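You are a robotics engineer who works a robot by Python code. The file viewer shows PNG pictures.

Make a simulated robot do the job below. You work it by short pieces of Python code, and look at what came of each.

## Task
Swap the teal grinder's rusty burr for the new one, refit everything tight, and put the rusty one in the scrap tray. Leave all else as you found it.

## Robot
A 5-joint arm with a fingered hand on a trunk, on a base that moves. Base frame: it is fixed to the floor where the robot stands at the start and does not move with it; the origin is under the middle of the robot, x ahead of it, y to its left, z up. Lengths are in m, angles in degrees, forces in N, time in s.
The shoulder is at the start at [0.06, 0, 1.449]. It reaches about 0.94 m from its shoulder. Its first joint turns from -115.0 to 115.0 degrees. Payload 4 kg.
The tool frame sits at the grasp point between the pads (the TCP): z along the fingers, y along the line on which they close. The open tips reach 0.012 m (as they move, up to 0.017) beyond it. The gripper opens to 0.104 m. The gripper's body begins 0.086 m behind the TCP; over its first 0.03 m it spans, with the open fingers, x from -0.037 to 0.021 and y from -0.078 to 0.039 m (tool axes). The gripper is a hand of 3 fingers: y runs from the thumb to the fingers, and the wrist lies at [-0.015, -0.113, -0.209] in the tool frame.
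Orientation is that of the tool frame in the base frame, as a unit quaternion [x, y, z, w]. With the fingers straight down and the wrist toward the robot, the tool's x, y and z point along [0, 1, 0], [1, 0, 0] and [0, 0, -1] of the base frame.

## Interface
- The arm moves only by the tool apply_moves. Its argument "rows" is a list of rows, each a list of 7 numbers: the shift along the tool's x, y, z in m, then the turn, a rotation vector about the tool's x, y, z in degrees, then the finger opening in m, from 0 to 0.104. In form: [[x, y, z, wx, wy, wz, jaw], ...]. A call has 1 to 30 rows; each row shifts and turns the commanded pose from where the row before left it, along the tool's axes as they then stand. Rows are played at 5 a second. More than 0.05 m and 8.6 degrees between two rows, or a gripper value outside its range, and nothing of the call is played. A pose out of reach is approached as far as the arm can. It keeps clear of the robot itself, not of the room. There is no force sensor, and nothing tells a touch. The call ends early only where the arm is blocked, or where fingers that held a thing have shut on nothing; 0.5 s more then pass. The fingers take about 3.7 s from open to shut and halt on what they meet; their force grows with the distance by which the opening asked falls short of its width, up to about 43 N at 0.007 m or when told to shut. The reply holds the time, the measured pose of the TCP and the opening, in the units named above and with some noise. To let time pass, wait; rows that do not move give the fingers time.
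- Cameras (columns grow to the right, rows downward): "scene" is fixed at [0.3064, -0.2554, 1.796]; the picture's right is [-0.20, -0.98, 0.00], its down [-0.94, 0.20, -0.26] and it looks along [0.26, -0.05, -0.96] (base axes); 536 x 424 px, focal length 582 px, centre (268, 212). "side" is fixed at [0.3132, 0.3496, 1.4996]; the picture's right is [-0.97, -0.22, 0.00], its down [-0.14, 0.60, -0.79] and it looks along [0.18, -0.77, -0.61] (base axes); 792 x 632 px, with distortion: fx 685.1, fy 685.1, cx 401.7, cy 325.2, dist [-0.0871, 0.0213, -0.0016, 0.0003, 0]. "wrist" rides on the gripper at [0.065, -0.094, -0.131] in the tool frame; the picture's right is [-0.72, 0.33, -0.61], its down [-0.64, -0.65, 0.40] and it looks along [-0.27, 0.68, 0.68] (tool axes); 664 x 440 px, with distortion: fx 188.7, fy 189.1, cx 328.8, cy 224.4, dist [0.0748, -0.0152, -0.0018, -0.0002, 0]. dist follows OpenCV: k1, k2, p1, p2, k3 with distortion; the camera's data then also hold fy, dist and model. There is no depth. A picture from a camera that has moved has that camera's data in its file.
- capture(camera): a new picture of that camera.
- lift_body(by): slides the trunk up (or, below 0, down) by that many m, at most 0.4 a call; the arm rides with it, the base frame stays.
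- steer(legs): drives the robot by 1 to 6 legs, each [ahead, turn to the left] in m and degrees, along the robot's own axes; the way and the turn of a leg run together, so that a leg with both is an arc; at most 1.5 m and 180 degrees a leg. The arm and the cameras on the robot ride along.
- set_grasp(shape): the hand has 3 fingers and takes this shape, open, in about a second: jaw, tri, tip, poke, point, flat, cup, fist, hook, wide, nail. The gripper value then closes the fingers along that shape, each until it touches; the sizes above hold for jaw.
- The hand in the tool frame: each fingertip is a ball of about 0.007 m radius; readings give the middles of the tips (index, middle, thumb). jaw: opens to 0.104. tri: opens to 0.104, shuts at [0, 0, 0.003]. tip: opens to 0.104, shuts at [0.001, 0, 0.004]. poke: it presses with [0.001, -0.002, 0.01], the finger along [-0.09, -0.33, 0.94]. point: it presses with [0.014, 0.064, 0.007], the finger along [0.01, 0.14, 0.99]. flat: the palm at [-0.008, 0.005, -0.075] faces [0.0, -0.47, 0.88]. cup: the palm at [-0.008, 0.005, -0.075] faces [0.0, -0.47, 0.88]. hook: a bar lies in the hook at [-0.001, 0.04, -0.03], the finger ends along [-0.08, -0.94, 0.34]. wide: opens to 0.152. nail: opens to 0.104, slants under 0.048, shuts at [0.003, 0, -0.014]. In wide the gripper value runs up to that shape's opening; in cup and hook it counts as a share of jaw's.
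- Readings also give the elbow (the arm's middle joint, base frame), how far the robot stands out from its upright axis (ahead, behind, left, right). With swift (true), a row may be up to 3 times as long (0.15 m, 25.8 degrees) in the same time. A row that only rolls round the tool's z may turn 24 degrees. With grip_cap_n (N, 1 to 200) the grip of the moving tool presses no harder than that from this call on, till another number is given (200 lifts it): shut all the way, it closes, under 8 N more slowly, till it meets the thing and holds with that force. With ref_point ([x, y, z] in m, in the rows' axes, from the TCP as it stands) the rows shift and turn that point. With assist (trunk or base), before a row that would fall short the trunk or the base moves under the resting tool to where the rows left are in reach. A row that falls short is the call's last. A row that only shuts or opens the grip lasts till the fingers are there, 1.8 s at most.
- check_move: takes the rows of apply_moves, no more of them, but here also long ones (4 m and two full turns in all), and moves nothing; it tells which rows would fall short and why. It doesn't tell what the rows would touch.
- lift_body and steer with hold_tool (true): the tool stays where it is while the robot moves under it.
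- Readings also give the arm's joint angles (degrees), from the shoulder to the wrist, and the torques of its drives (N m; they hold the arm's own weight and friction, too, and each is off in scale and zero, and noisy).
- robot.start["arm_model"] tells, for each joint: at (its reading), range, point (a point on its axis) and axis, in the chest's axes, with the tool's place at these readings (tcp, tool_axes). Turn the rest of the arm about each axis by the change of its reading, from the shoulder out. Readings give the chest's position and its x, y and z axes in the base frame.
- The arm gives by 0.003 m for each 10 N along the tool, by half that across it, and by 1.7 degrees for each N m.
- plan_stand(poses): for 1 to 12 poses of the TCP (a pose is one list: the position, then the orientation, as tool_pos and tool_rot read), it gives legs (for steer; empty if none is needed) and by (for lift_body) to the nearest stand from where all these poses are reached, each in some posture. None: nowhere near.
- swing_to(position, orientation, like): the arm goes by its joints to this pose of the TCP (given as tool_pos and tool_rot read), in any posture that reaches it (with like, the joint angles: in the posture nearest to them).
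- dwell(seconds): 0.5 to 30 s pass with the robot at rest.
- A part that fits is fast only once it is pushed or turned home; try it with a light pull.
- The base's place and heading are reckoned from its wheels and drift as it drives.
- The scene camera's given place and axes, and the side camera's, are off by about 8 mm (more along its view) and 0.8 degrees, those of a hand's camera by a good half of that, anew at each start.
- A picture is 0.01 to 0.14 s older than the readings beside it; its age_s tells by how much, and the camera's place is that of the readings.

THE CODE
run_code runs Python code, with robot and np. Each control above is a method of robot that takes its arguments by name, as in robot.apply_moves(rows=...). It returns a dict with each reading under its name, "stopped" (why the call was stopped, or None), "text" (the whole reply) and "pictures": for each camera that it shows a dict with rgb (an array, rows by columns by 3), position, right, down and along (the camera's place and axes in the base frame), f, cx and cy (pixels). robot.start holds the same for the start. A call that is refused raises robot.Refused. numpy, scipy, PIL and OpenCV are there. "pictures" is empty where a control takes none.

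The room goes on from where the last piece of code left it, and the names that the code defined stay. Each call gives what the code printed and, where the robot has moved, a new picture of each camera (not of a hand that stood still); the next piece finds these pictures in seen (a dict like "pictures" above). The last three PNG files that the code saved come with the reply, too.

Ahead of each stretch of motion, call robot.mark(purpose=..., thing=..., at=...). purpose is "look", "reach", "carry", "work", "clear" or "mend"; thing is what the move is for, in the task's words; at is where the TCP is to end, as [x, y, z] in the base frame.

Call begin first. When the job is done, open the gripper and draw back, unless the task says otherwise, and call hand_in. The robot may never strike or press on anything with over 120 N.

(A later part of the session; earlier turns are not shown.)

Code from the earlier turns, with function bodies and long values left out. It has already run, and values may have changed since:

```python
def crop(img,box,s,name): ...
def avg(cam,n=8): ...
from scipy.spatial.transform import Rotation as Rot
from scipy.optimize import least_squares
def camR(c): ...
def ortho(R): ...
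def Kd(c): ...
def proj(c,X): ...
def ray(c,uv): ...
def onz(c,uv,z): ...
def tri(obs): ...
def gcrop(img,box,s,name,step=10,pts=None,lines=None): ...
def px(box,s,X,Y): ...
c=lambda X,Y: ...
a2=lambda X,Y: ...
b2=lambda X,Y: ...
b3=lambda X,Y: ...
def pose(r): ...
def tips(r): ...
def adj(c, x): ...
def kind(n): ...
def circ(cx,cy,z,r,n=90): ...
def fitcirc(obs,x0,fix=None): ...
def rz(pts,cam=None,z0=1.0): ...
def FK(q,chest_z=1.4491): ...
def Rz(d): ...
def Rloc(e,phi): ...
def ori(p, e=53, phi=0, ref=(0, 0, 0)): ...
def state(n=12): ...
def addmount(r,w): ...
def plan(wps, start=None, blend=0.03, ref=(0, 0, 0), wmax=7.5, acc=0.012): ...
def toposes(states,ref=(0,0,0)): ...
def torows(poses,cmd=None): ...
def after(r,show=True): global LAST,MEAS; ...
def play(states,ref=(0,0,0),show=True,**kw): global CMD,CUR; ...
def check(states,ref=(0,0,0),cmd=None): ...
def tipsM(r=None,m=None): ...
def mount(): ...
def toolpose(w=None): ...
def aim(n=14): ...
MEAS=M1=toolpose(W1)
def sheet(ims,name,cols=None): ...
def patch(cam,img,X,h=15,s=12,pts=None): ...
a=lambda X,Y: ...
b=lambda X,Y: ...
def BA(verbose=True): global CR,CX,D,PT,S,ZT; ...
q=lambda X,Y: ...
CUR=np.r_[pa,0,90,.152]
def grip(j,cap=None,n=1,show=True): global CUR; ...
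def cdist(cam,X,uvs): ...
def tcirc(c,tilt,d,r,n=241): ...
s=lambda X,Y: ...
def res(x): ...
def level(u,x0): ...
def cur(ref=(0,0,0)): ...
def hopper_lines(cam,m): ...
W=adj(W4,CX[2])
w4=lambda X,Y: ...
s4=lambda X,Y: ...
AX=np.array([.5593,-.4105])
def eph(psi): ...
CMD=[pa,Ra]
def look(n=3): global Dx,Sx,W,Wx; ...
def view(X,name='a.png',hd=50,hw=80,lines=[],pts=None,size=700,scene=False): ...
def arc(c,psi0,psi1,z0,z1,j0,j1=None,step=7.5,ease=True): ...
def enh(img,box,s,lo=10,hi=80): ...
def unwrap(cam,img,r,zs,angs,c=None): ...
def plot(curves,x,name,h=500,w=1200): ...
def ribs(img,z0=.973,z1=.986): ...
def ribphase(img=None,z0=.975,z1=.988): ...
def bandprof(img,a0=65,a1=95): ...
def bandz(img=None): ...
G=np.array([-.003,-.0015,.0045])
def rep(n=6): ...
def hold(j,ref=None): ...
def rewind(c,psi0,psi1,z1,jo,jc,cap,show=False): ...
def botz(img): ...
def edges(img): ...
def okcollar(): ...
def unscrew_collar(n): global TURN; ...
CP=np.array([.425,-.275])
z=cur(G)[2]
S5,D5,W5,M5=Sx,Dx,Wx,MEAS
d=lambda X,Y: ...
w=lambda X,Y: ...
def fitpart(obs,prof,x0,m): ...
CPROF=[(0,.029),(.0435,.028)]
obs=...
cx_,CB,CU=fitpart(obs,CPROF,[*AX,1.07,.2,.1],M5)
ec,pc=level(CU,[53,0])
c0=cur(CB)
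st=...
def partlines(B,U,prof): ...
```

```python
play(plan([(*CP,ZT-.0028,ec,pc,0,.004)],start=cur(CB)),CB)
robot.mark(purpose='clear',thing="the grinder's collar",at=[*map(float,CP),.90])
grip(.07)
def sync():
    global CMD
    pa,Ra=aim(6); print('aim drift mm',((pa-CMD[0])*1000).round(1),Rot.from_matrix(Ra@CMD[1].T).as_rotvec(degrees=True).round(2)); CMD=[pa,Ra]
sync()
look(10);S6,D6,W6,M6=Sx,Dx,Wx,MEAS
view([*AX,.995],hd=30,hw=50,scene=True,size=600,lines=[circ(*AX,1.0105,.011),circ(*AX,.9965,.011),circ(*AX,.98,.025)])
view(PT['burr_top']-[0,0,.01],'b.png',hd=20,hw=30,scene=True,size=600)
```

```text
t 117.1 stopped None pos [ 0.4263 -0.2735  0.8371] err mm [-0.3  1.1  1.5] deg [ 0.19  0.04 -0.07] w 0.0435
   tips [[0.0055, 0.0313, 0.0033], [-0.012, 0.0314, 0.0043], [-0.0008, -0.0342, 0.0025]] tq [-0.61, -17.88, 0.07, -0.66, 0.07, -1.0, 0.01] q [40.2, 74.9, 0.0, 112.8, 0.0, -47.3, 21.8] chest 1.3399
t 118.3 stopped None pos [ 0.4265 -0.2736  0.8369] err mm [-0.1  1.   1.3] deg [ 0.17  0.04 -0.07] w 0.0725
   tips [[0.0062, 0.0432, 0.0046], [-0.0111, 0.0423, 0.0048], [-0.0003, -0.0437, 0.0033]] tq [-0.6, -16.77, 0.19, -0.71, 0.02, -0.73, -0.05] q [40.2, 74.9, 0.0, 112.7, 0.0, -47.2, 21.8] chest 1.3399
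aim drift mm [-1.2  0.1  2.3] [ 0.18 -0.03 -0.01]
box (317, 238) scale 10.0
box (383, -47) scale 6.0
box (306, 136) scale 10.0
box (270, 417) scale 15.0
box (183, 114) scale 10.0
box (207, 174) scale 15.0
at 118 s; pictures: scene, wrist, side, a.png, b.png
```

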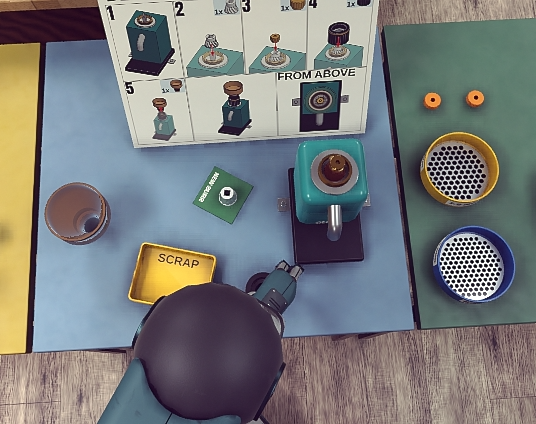

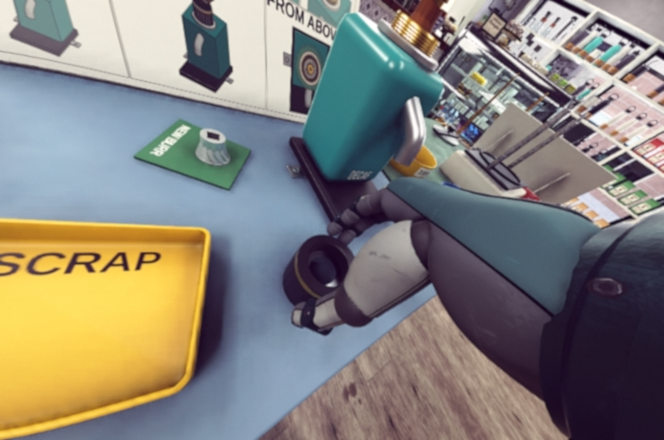

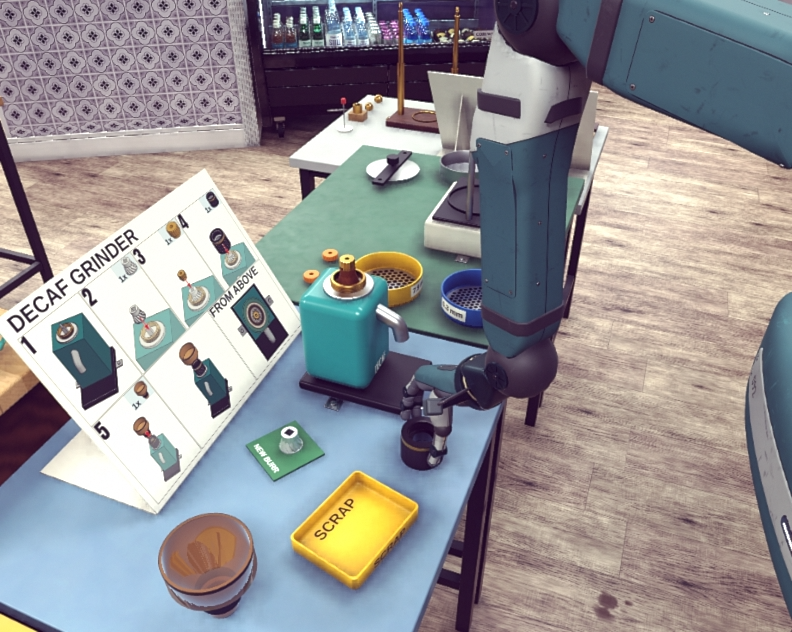

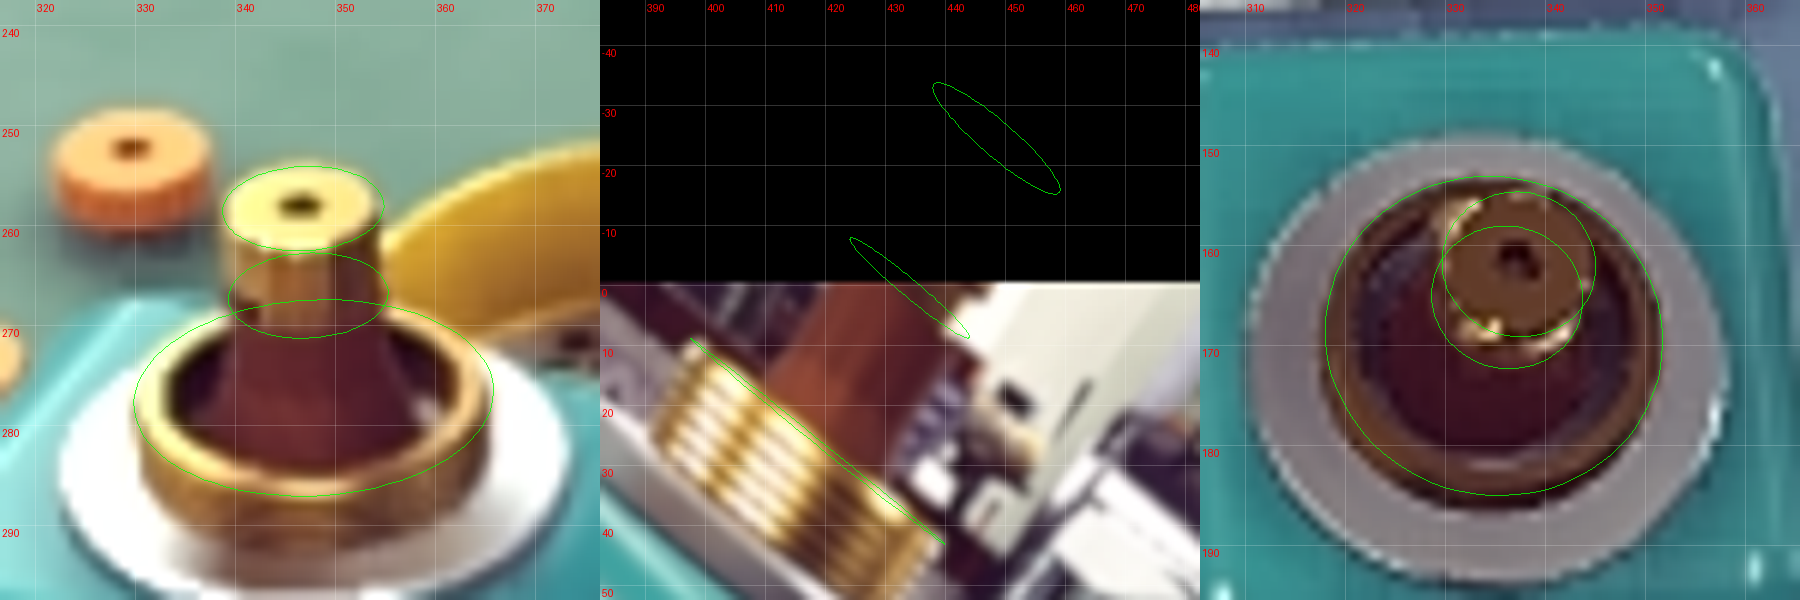

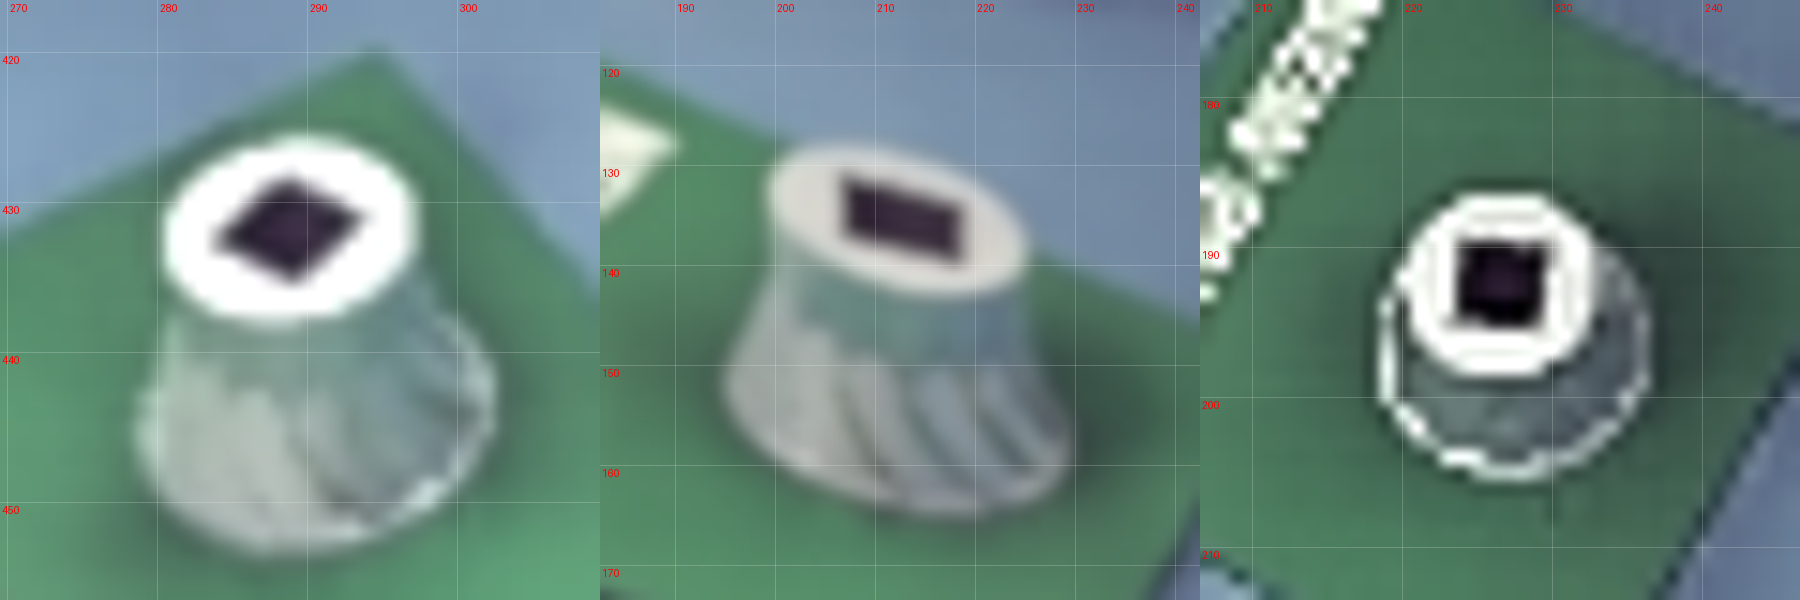

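```python
COL_CMD=CUR.copy()
c0=cur(G)
play(plan([(c0[0],c0[1],.90,c0[3],c0[4],.075,.03)],start=c0),G,show=False)
r=robot.set_grasp(shape='tip');after(r);CUR[5]=.104
G=np.array([.001,0,.004]);ZN=1.0045
robot.mark(purpose='reach',thing="the burr's nut",at=[*map(float,AX),ZN+.003])
c0=cur(G)
st=plan([(c0[0]+.02,c0[1]-.015,1.02,44,40,.08,.035),(*AX,1.065,*eph(-44),.05,.03),(*AX,1.028,*eph(-44),.042,.015)],start=c0,blend=.05)
check(st,G);play(st,G)
look();view([*AX,1.02],hd=40,hw=60,lines=[circ(*AX,1.0105,.011)],pts=tipsM(),scene=True,size=600)
```

```text
t 120.6 stopped None pos [ 0.4266 -0.275   0.905 ] err mm [ 1.1 -0.6 -0.1] deg [0.13 0.13 0.07] w 0.0956
   tips [[0.0009, 0.056, 0.0026], [-0.0085, -0.0036, -0.0466], [-0.0001, -0.0591, 0.0019]] tq [-0.67, -16.17, 0.14, -1.15, 0.05, -0.69, -0.03] q [40.3, 63.3, 0.0, 121.5, 0.0, -44.4, 21.7] chest 1.3399
13 rows; every row is in reach
fingertips at the last pose, as now bent (base frame): [[0.561, -0.467, 1.027], [0.516, -0.409, 1.055], [0.554, -0.352, 1.028]]
t 123.8 stopped None pos [ 0.5567 -0.4109  1.0292] err mm [ 1.  -0.2 -0.8] deg [-0.12 -0.03  0.12] w 0.0398
   tips [[0.0, 0.0264, 0.004], [-0.0089, -0.0037, -0.0474], [0.0, -0.0271, 0.0037]] tq [-0.48, -18.84, 0.16, -3.92, 0.06, -0.99, -0.1] q [43.0, 57.8, 0.0, 104.9, 0.0, -39.5, 60.3] chest 1.3399
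box (307, 212) scale 7.5
box (263, 210) scale 5.0
box (298, 120) scale 7.5
at 124 s; pictures: scene, wrist, side, a.png
```

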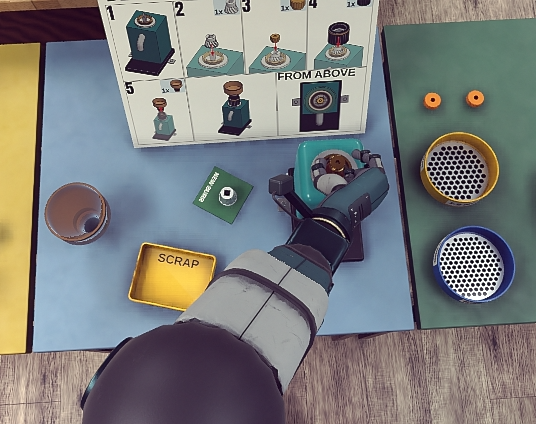

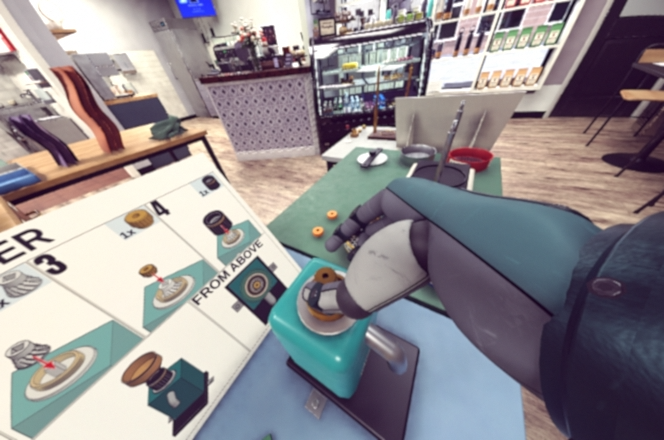

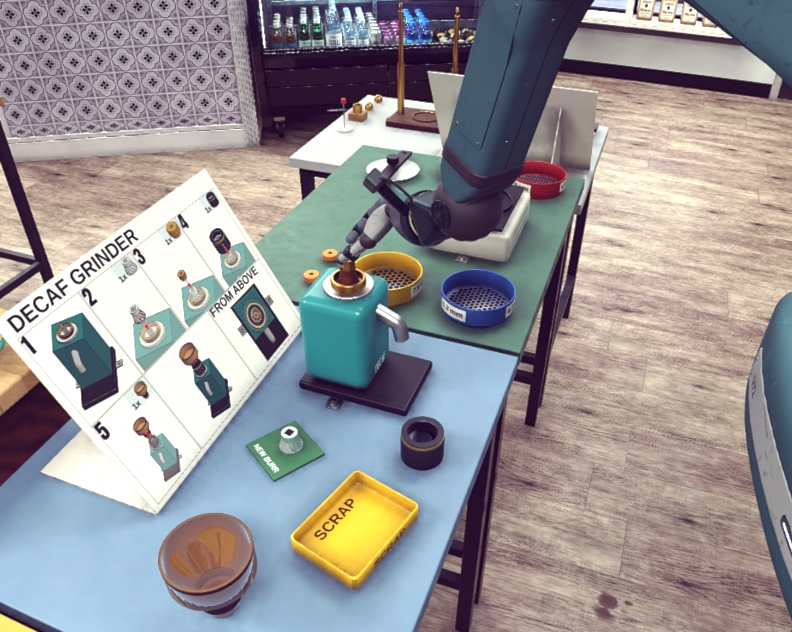

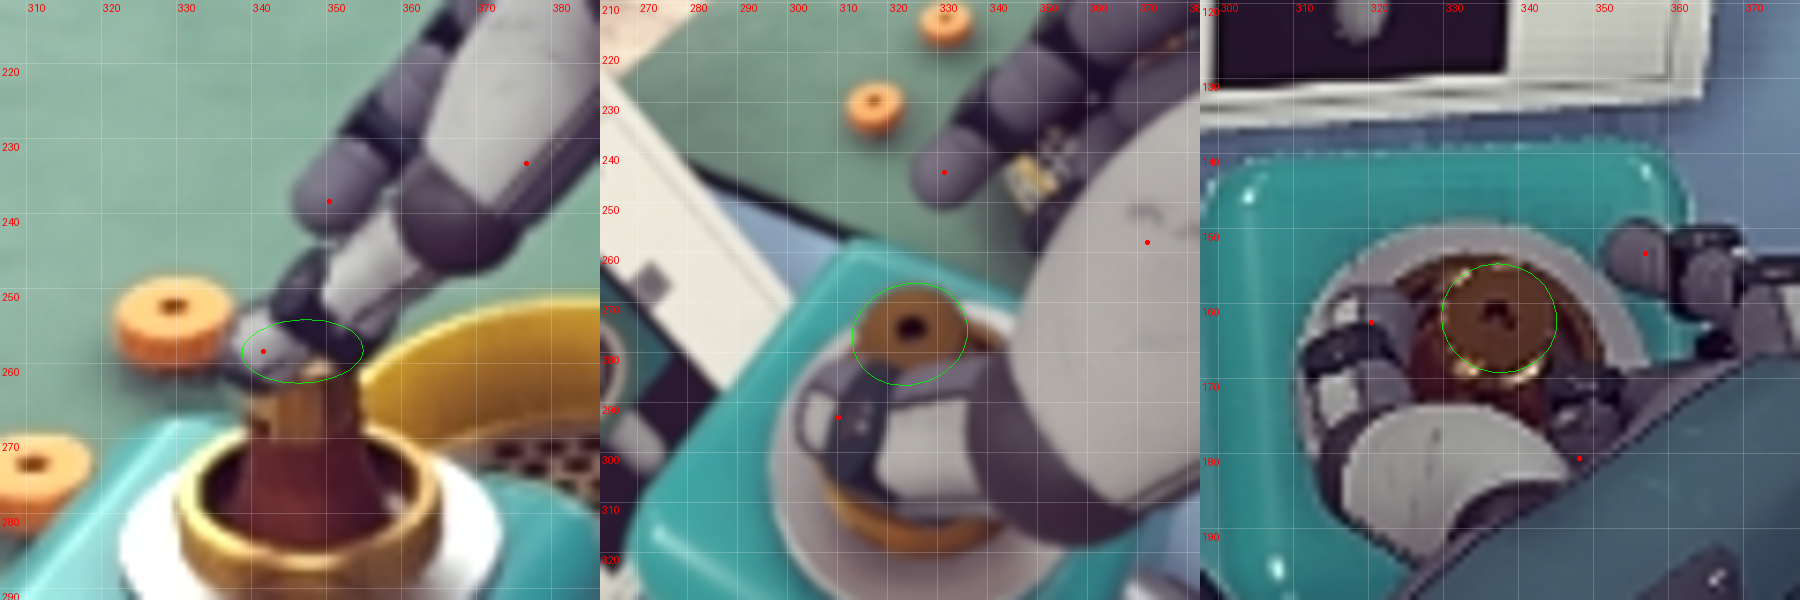

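```python
G=np.array([0,0,.004])
s=plan([(*AX,ZN,*eph(-44),.034,.012)],start=cur(G));s1=s[-1].copy();s1[5]=0
play(np.vstack([s,s1]),G,grip_cap_n=32)
look(6);Sn0,Dn0,Wn0=Sx,Dx,Wx
view([*AX,1.005],'b.png',hd=25,hw=35,lines=[circ(*AX,1.0105,.011)],pts=tipsM(),scene=True,size=600)
robot.mark(purpose='work',thing="the burr's nut",at=[*map(float,AX),ZN+.004])
play(arc(AX,-44,0,ZN,ZN+.0005,0,step=7),G)
look(6);view([*AX,1.005],hd=25,hw=35,lines=[circ(*AX,1.0105,.011)],pts=tipsM(),size=600)
```

```text
t 126.2 stopped None pos [ 0.558  -0.41    1.0074] err mm [1.6 0.6 0.2] deg [-0.19  0.08  0.19] w 0.0118
   tips [[0.0011, 0.0131, 0.0044], [-0.0088, -0.0035, -0.0514], [0.0006, -0.0146, 0.0023]] tq [-0.87, -18.67, 0.04, -3.1, 0.06, -0.81, -0.08] q [42.9, 61.3, 0.0, 102.7, 0.0, -40.9, 60.3] chest 1.3399
box (322, 237) scale 12.0
box (289, 230) scale 8.571428571428571
box (312, 138) scale 12.0
t 128.8 stopped None pos [ 0.5604 -0.4115  1.0092] err mm [ 1.1 -1.   0.2] deg [-0.13 -0.01  0.09] w 0.0112
   tips [[0.0002, 0.0127, 0.0045], [-0.0086, -0.0036, -0.0584], [0.002, -0.0152, 0.0022]] tq [-1.85, -18.41, 0.1, -3.86, 0.07, 0.22, 0.0] q [40.8, 57.3, 0.0, 89.2, 0.0, -3.6, -0.1] chest 1.3399
box (322, 237) scale 12.0
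box (286, 232) scale 8.571428571428571
at 129 s; pictures: scene, wrist, side, b.png, a.png
```

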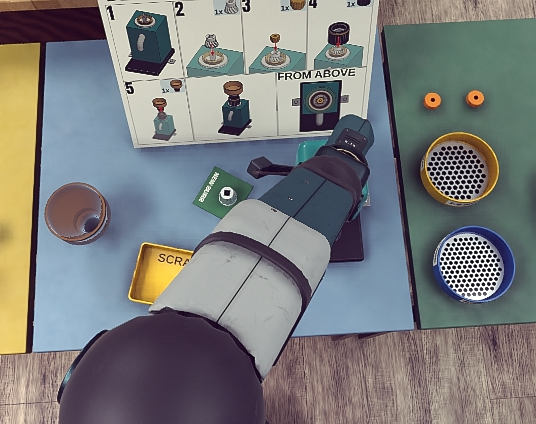

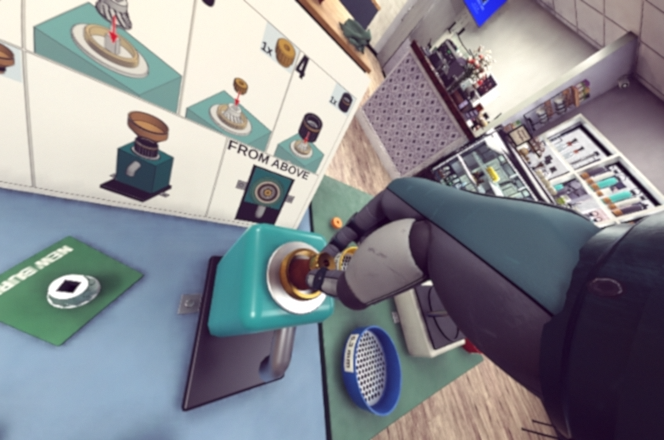

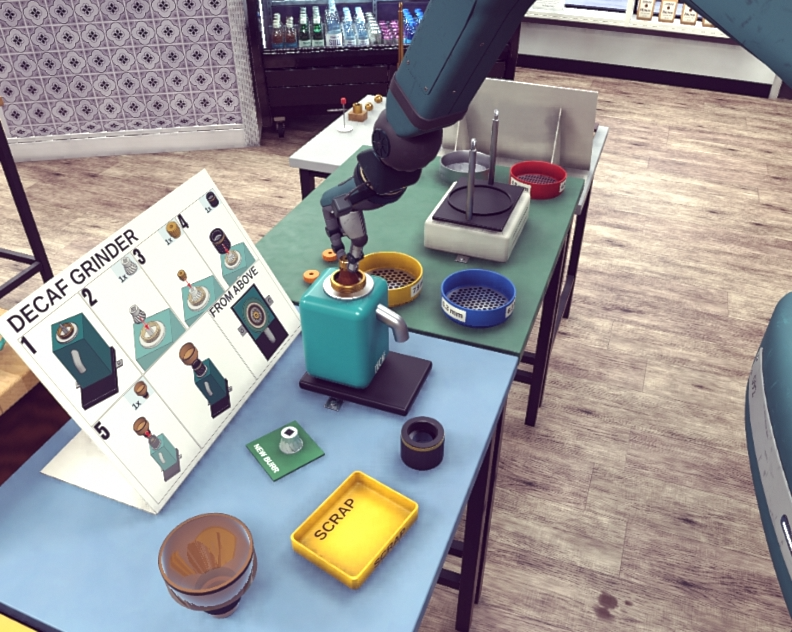

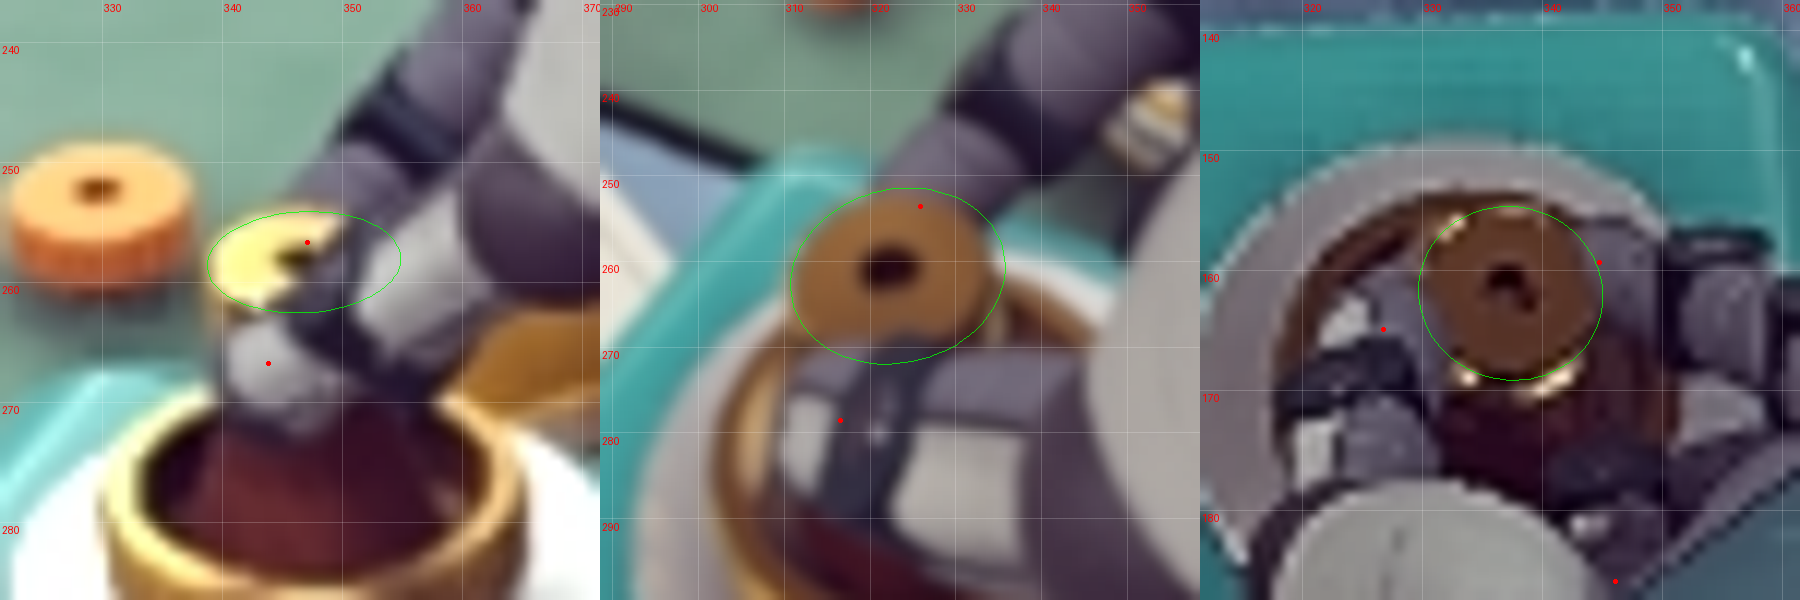

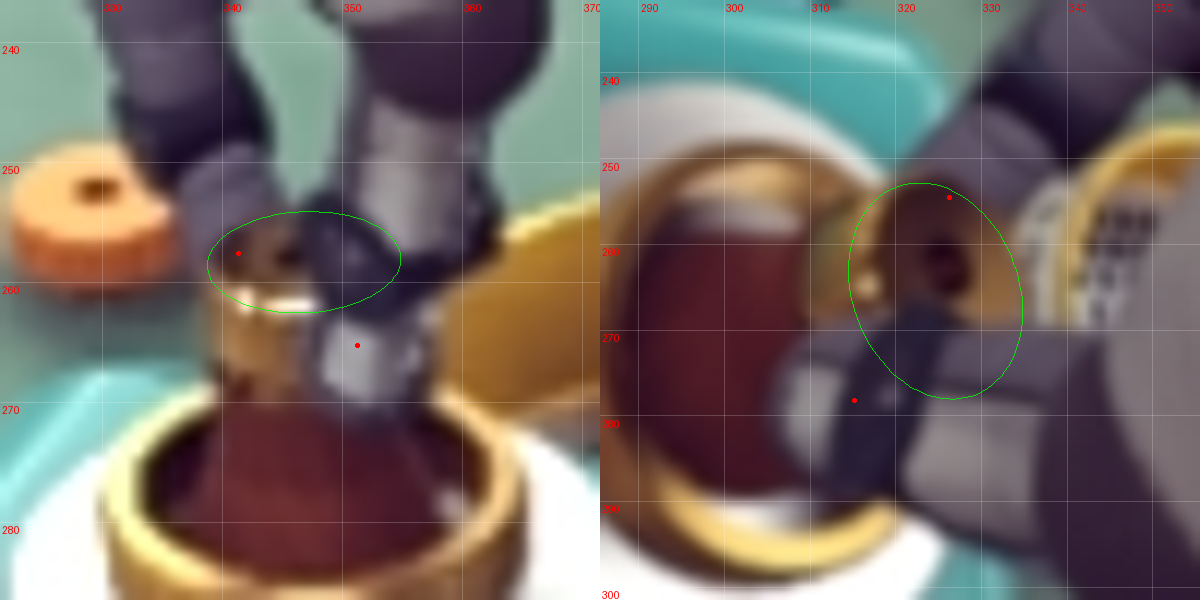

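```python
play(arc(AX,0,44,ZN+.0005,ZN+.0005,0,step=8),G);NT=93
look(6);Sn1,Dn1,Wn1=Sx,Dx,Wx
view([*AX,1.005],hd=25,hw=35,lines=[circ(*AX,1.0105,.011),circ(*AX,.98,.025)],pts=tipsM(),size=600,scene=True)
```

```text
t 131.2 stopped None pos [ 0.5588 -0.4073  1.0074] err mm [-0.2  0.3 -0.4] deg [-0.05 -0.04  0.07] w 0.0116
   tips [[0.0002, 0.0127, 0.0045], [-0.0086, -0.0036, -0.0584], [0.0, -0.0154, 0.0018]] tq [-1.06, -17.65, 0.11, -2.88, 0.06, -0.44, 0.01] q [37.1, 59.0, 0.0, 101.4, 0.0, -37.3, -60.5] chest 1.34
box (322, 237) scale 12.0
box (288, 231) scale 8.571428571428571
box (312, 138) scale 12.0
at 131 s; pictures: scene, wrist, side, a.png
```

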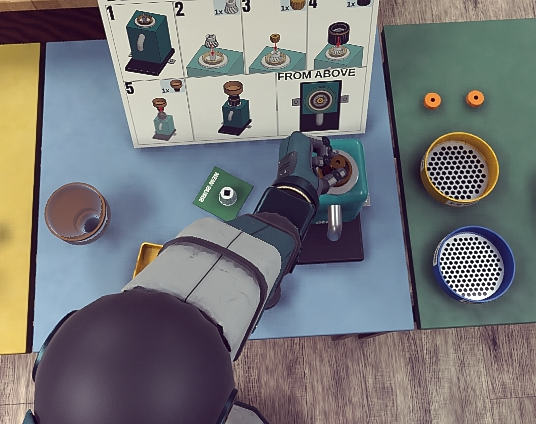

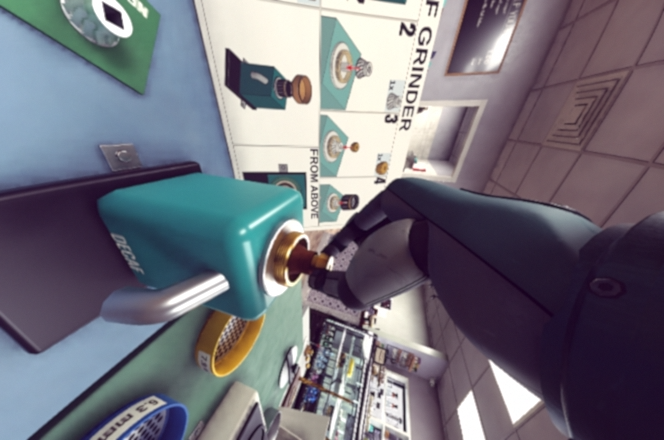

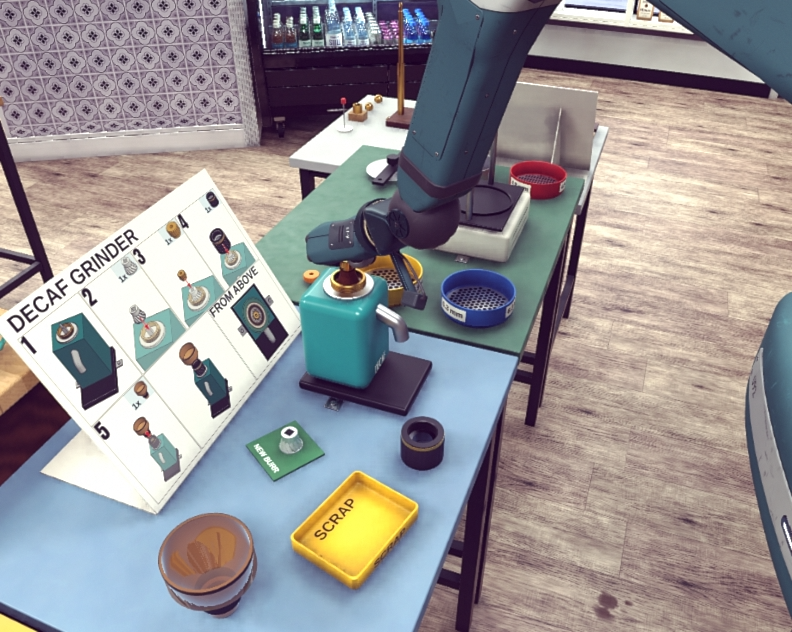

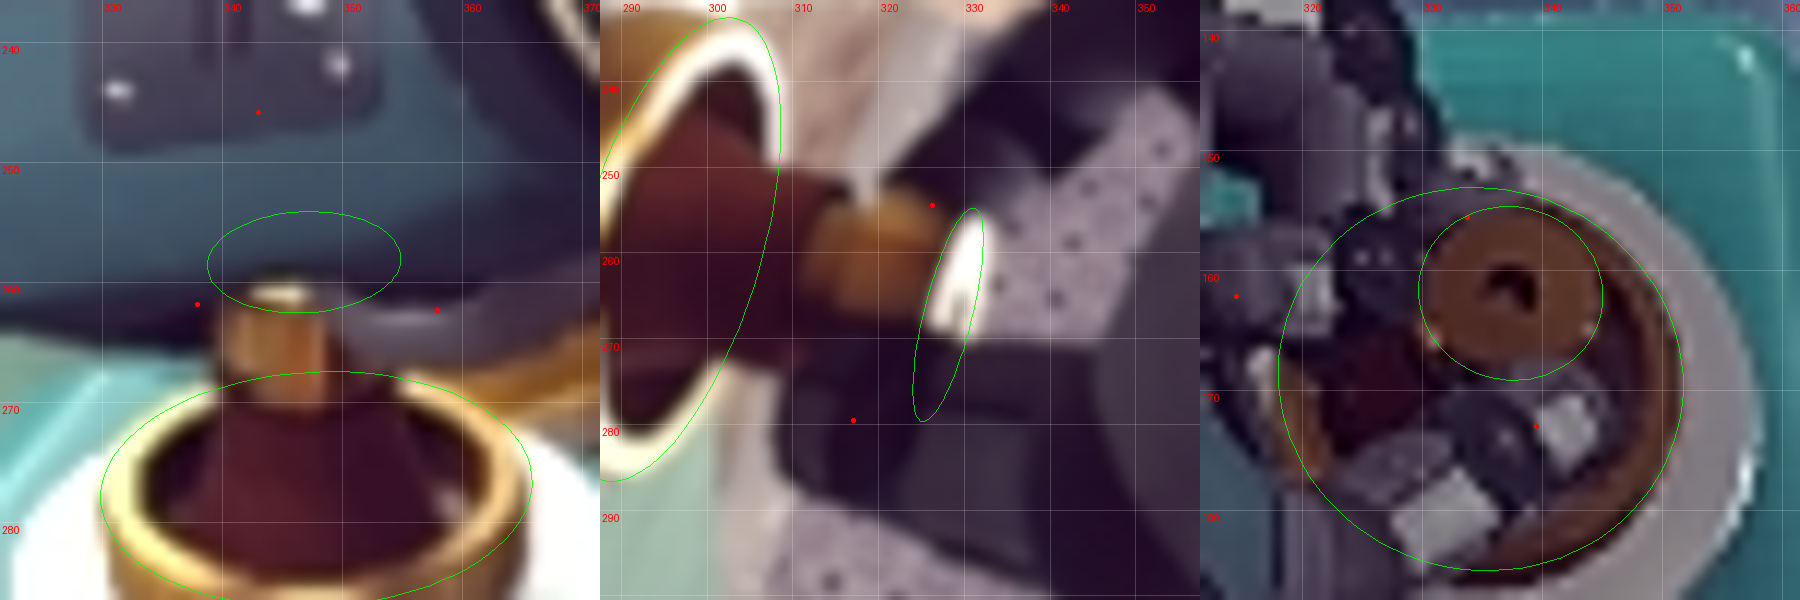

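```python
def nutprof(img,a0_=80,a1_=108):
    zs=np.arange(.990,1.022,.0002);im={'rgb':img['rgb'][...,1:2]}
    return zs,unwrap(D,im,.0108,zs,np.arange(a0_,a1_,1.)).mean(1)
def nutz(img):
    zs,u=nutprof(img);lo=u[:20].mean();hi=np.median(u[(zs>1.003)&(zs<1.008)]);lv=(lo+hi)/2
    k=np.max(np.nonzero((u<lv)&(zs<1.006))[0]);return round(float(np.interp(lv,u[k:k+2],zs[k:k+2])),5)
N0=nutz(D6);print(N0,nutz(Dn1))
NIM=[]
def nutlook():
    look(5);print('   turn',NT,'rise',round((nutz(Dx)-N0)*1000,2))
    X=[*AX,1.005];ims=[]
    for cam,img,h in [(D,Dx,20),(W,Wx,30)]:
        u=proj(cam,X)[0].round().astype(int); box=tuple(int(x) for x in (u[0]-h,u[1]-h,u[0]+h,u[1]+h))
        NIM.append(gcrop(img['rgb'],box,200/h,None,step=0,lines=[proj(cam,circ(*AX,1.0105,.011))]))
def unscrew_nut(n):
    global NT
    NIM.clear()
    for i in range(n):
        z=1.0035+NT/360*NP
        if abs(CUR[4])<1:
            play(arc(AX,0,44,cur(G)[2],cur(G)[2]+.0005,0,step=8),G);NT+=47
        else:
            rewind(AX,44,-44,z,.03,0,20)
            play(arc(AX,-44,0,z,z+.001,0,step=8),G);NT+=46
        nutlook()
    sheet(NIM,'a.png',4)
NP=.0015
unscrew_nut(2)
plot([nutprof(x)[1] for x in (D6,Dn1,Dx)],nutprof(D6)[0],'b.png',h=300)
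```

```text
0.99761 0.99781
t 139.7 stopped None pos [ 0.5605 -0.4105  1.0085] err mm [ 1.2  0.  -0.4] deg [-0.04  0.11  0.22] w 0.0125
   tips [[0.0005, 0.0127, 0.0038], [-0.0075, -0.0029, -0.0576], [0.0005, -0.0155, 0.0033]] tq [-1.18, -20.29, 0.05, -5.8, 0.04, -0.54, -0.02] q [40.7, 57.4, 0.0, 89.0, 0.0, -3.4, -0.2] chest 1.3399
   turn 139 rise 0.42
t 142.0 stopped None pos [ 0.5593 -0.4076  1.0078] err mm [ 0.4  0.  -0.3] deg [-0.25 -0.11  0.22] w 0.0124
   tips [[0.0005, 0.0127, 0.0038], [-0.0075, -0.0029, -0.0576], [0.0013, -0.0157, 0.0035]] tq [-0.98, -18.9, 0.12, -3.45, 0.06, -0.75, 0.0] q [37.1, 59.0, 0.0, 101.6, 0.0, -37.6, -60.6] chest 1.3399
   turn 186 rise 0.34
at 142 s; pictures: scene, wrist, side, a.png, b.png
```

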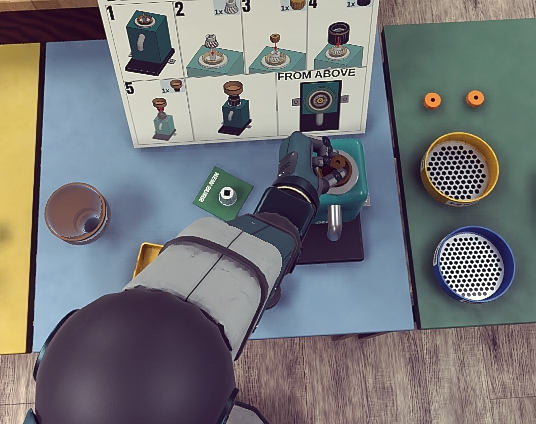

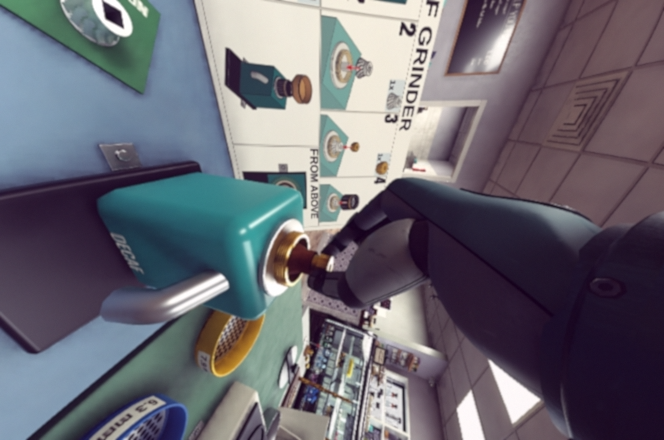

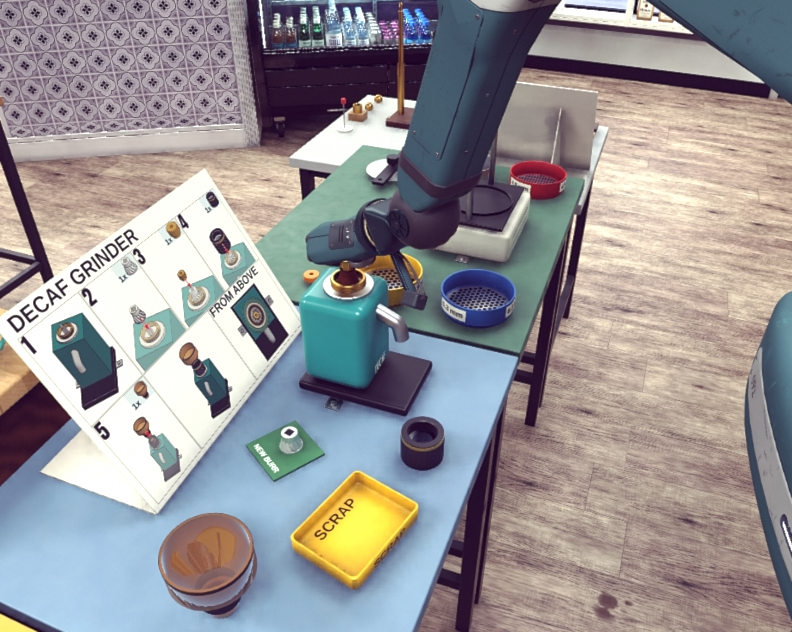

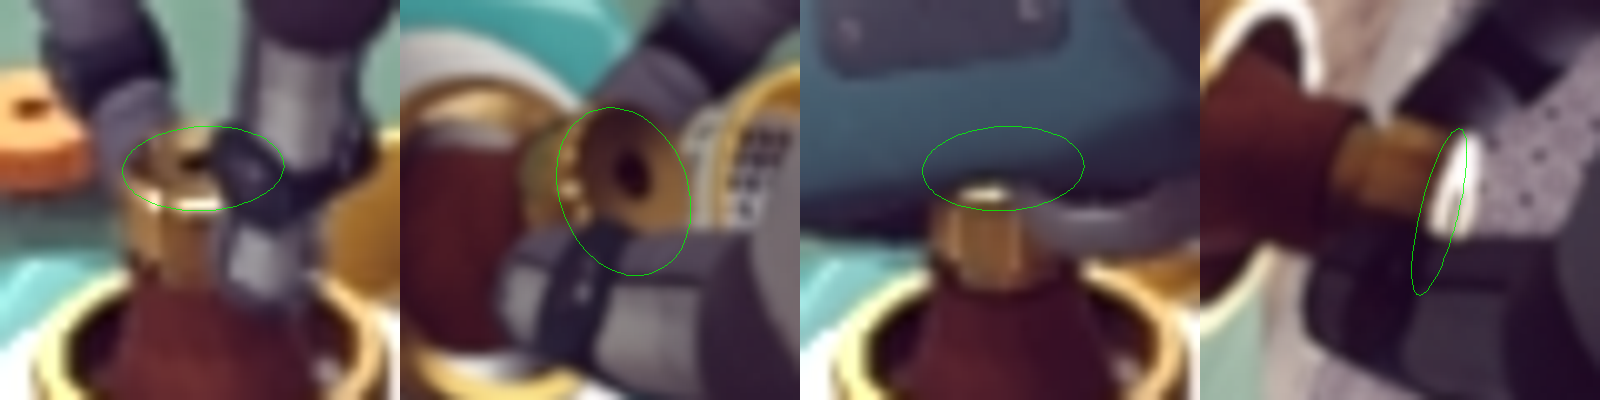

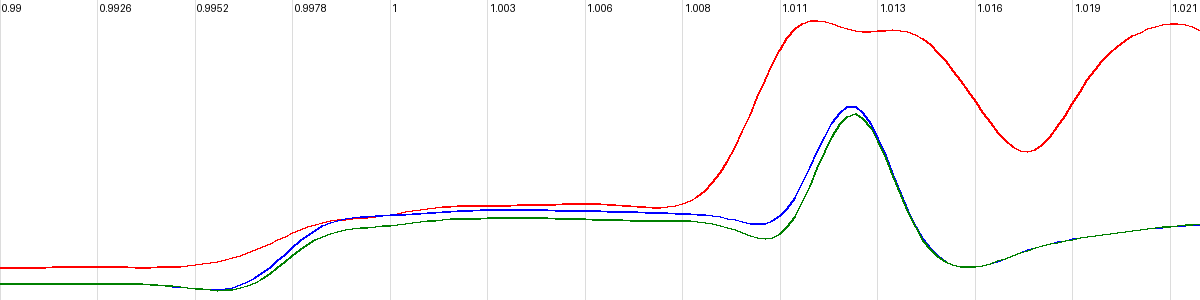

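```python
NP=.001
def unscrew_nut(n):
    global NT
    NIM.clear()
    for i in range(n):
        z=1.003+NT/360*NP
        if abs(CUR[4])<1:
            play(arc(AX,0,44,cur(G)[2],cur(G)[2]+.001,0,step=8),G);NT+=47
        else:
            rewind(AX,44,-44,z,.028,0,20)
            play(arc(AX,-44,0,z,z+.0015,0,step=8),G);NT+=46
        nutlook()
        if abs(nutz(Dx)-N0-NT/360*NP+.0001)>.0005: print('changed');break
    sheet(NIM,'a.png',4)
unscrew_nut(5)
```

```text
t 150.3 stopped None pos [ 0.5612 -0.4105  1.007 ] err mm [ 1.9  0.  -2. ] deg [-0.06  0.21  0.17] w 0.0126
   tips [[0.0005, 0.0127, 0.0038], [-0.0081, -0.0023, -0.0574], [0.0004, -0.0163, 0.0029]] tq [-1.09, -20.92, 0.1, -5.93, 0.03, -0.57, -0.03] q [40.8, 57.3, 0.0, 88.9, 0.0, -3.1, -0.2] chest 1.3399
   turn 232 rise 0.88
t 152.7 stopped None pos [ 0.5587 -0.4075  1.0066] err mm [-0.2  0.1 -2.2] deg [-0.27  0.04  0.33] w 0.0133
   tips [[0.0005, 0.0127, 0.0038], [-0.0081, -0.0023, -0.0574], [0.0015, -0.0162, 0.0018]] tq [-1.29, -18.82, 0.19, -3.39, 0.05, -0.46, -0.03] q [37.1, 58.9, 0.0, 101.6, 0.0, -37.4, -60.8] chest 1.3399
   turn 279 rise 0.54
t 161.0 stopped None pos [ 0.5604 -0.4118  1.0076] err mm [ 1.1 -1.3 -1.7] deg [0.05 0.29 0.21] w 0.0124
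   tips [[0.0011, 0.0142, 0.0036], [-0.0094, -0.0023, -0.0591], [0.0005, -0.015, 0.0029]] tq [-2.15, -22.46, 0.11, -7.78, 0.03, -1.42, 0.05] q [40.7, 57.4, 0.0, 88.9, 0.0, -3.0, -0.1] chest 1.3399
   turn 325 rise 0.71
t 163.3 stopped None pos [ 0.5596 -0.4091  1.0091] err mm [ 0.7 -1.5  0.1] deg [-0.27  0.11  0.15] w 0.0123
   tips [[0.0037, 0.0127, 0.0037], [-0.0094, -0.0023, -0.0591], [0.0016, -0.0152, 0.0026]] tq [-3.25, -18.59, 0.09, -3.53, 0.05, -0.61, 0.07] q [37.1, 58.7, 0.0, 101.5, 0.0, -37.1, -60.6] chest 1.3399
   turn 372 rise 0.66
t 171.6 stopped None pos [ 0.5595 -0.4101  1.0067] err mm [ 0.2  0.4 -2.8] deg [0.1  0.14 0.17] w 0.0149
   tips [[-0.0007, 0.0139, 0.0037], [-0.0086, -0.0027, -0.0584], [-0.0005, -0.0154, 0.0036]] tq [-2.03, -22.15, 0.18, -7.67, 0.04, -1.19, 0.06] q [40.7, 57.3, 0.0, 89.0, 0.0, -3.2, -0.1] chest 1.3399
   turn 418 rise 1.25
at 172 s; pictures: scene, wrist, side, a.png
```

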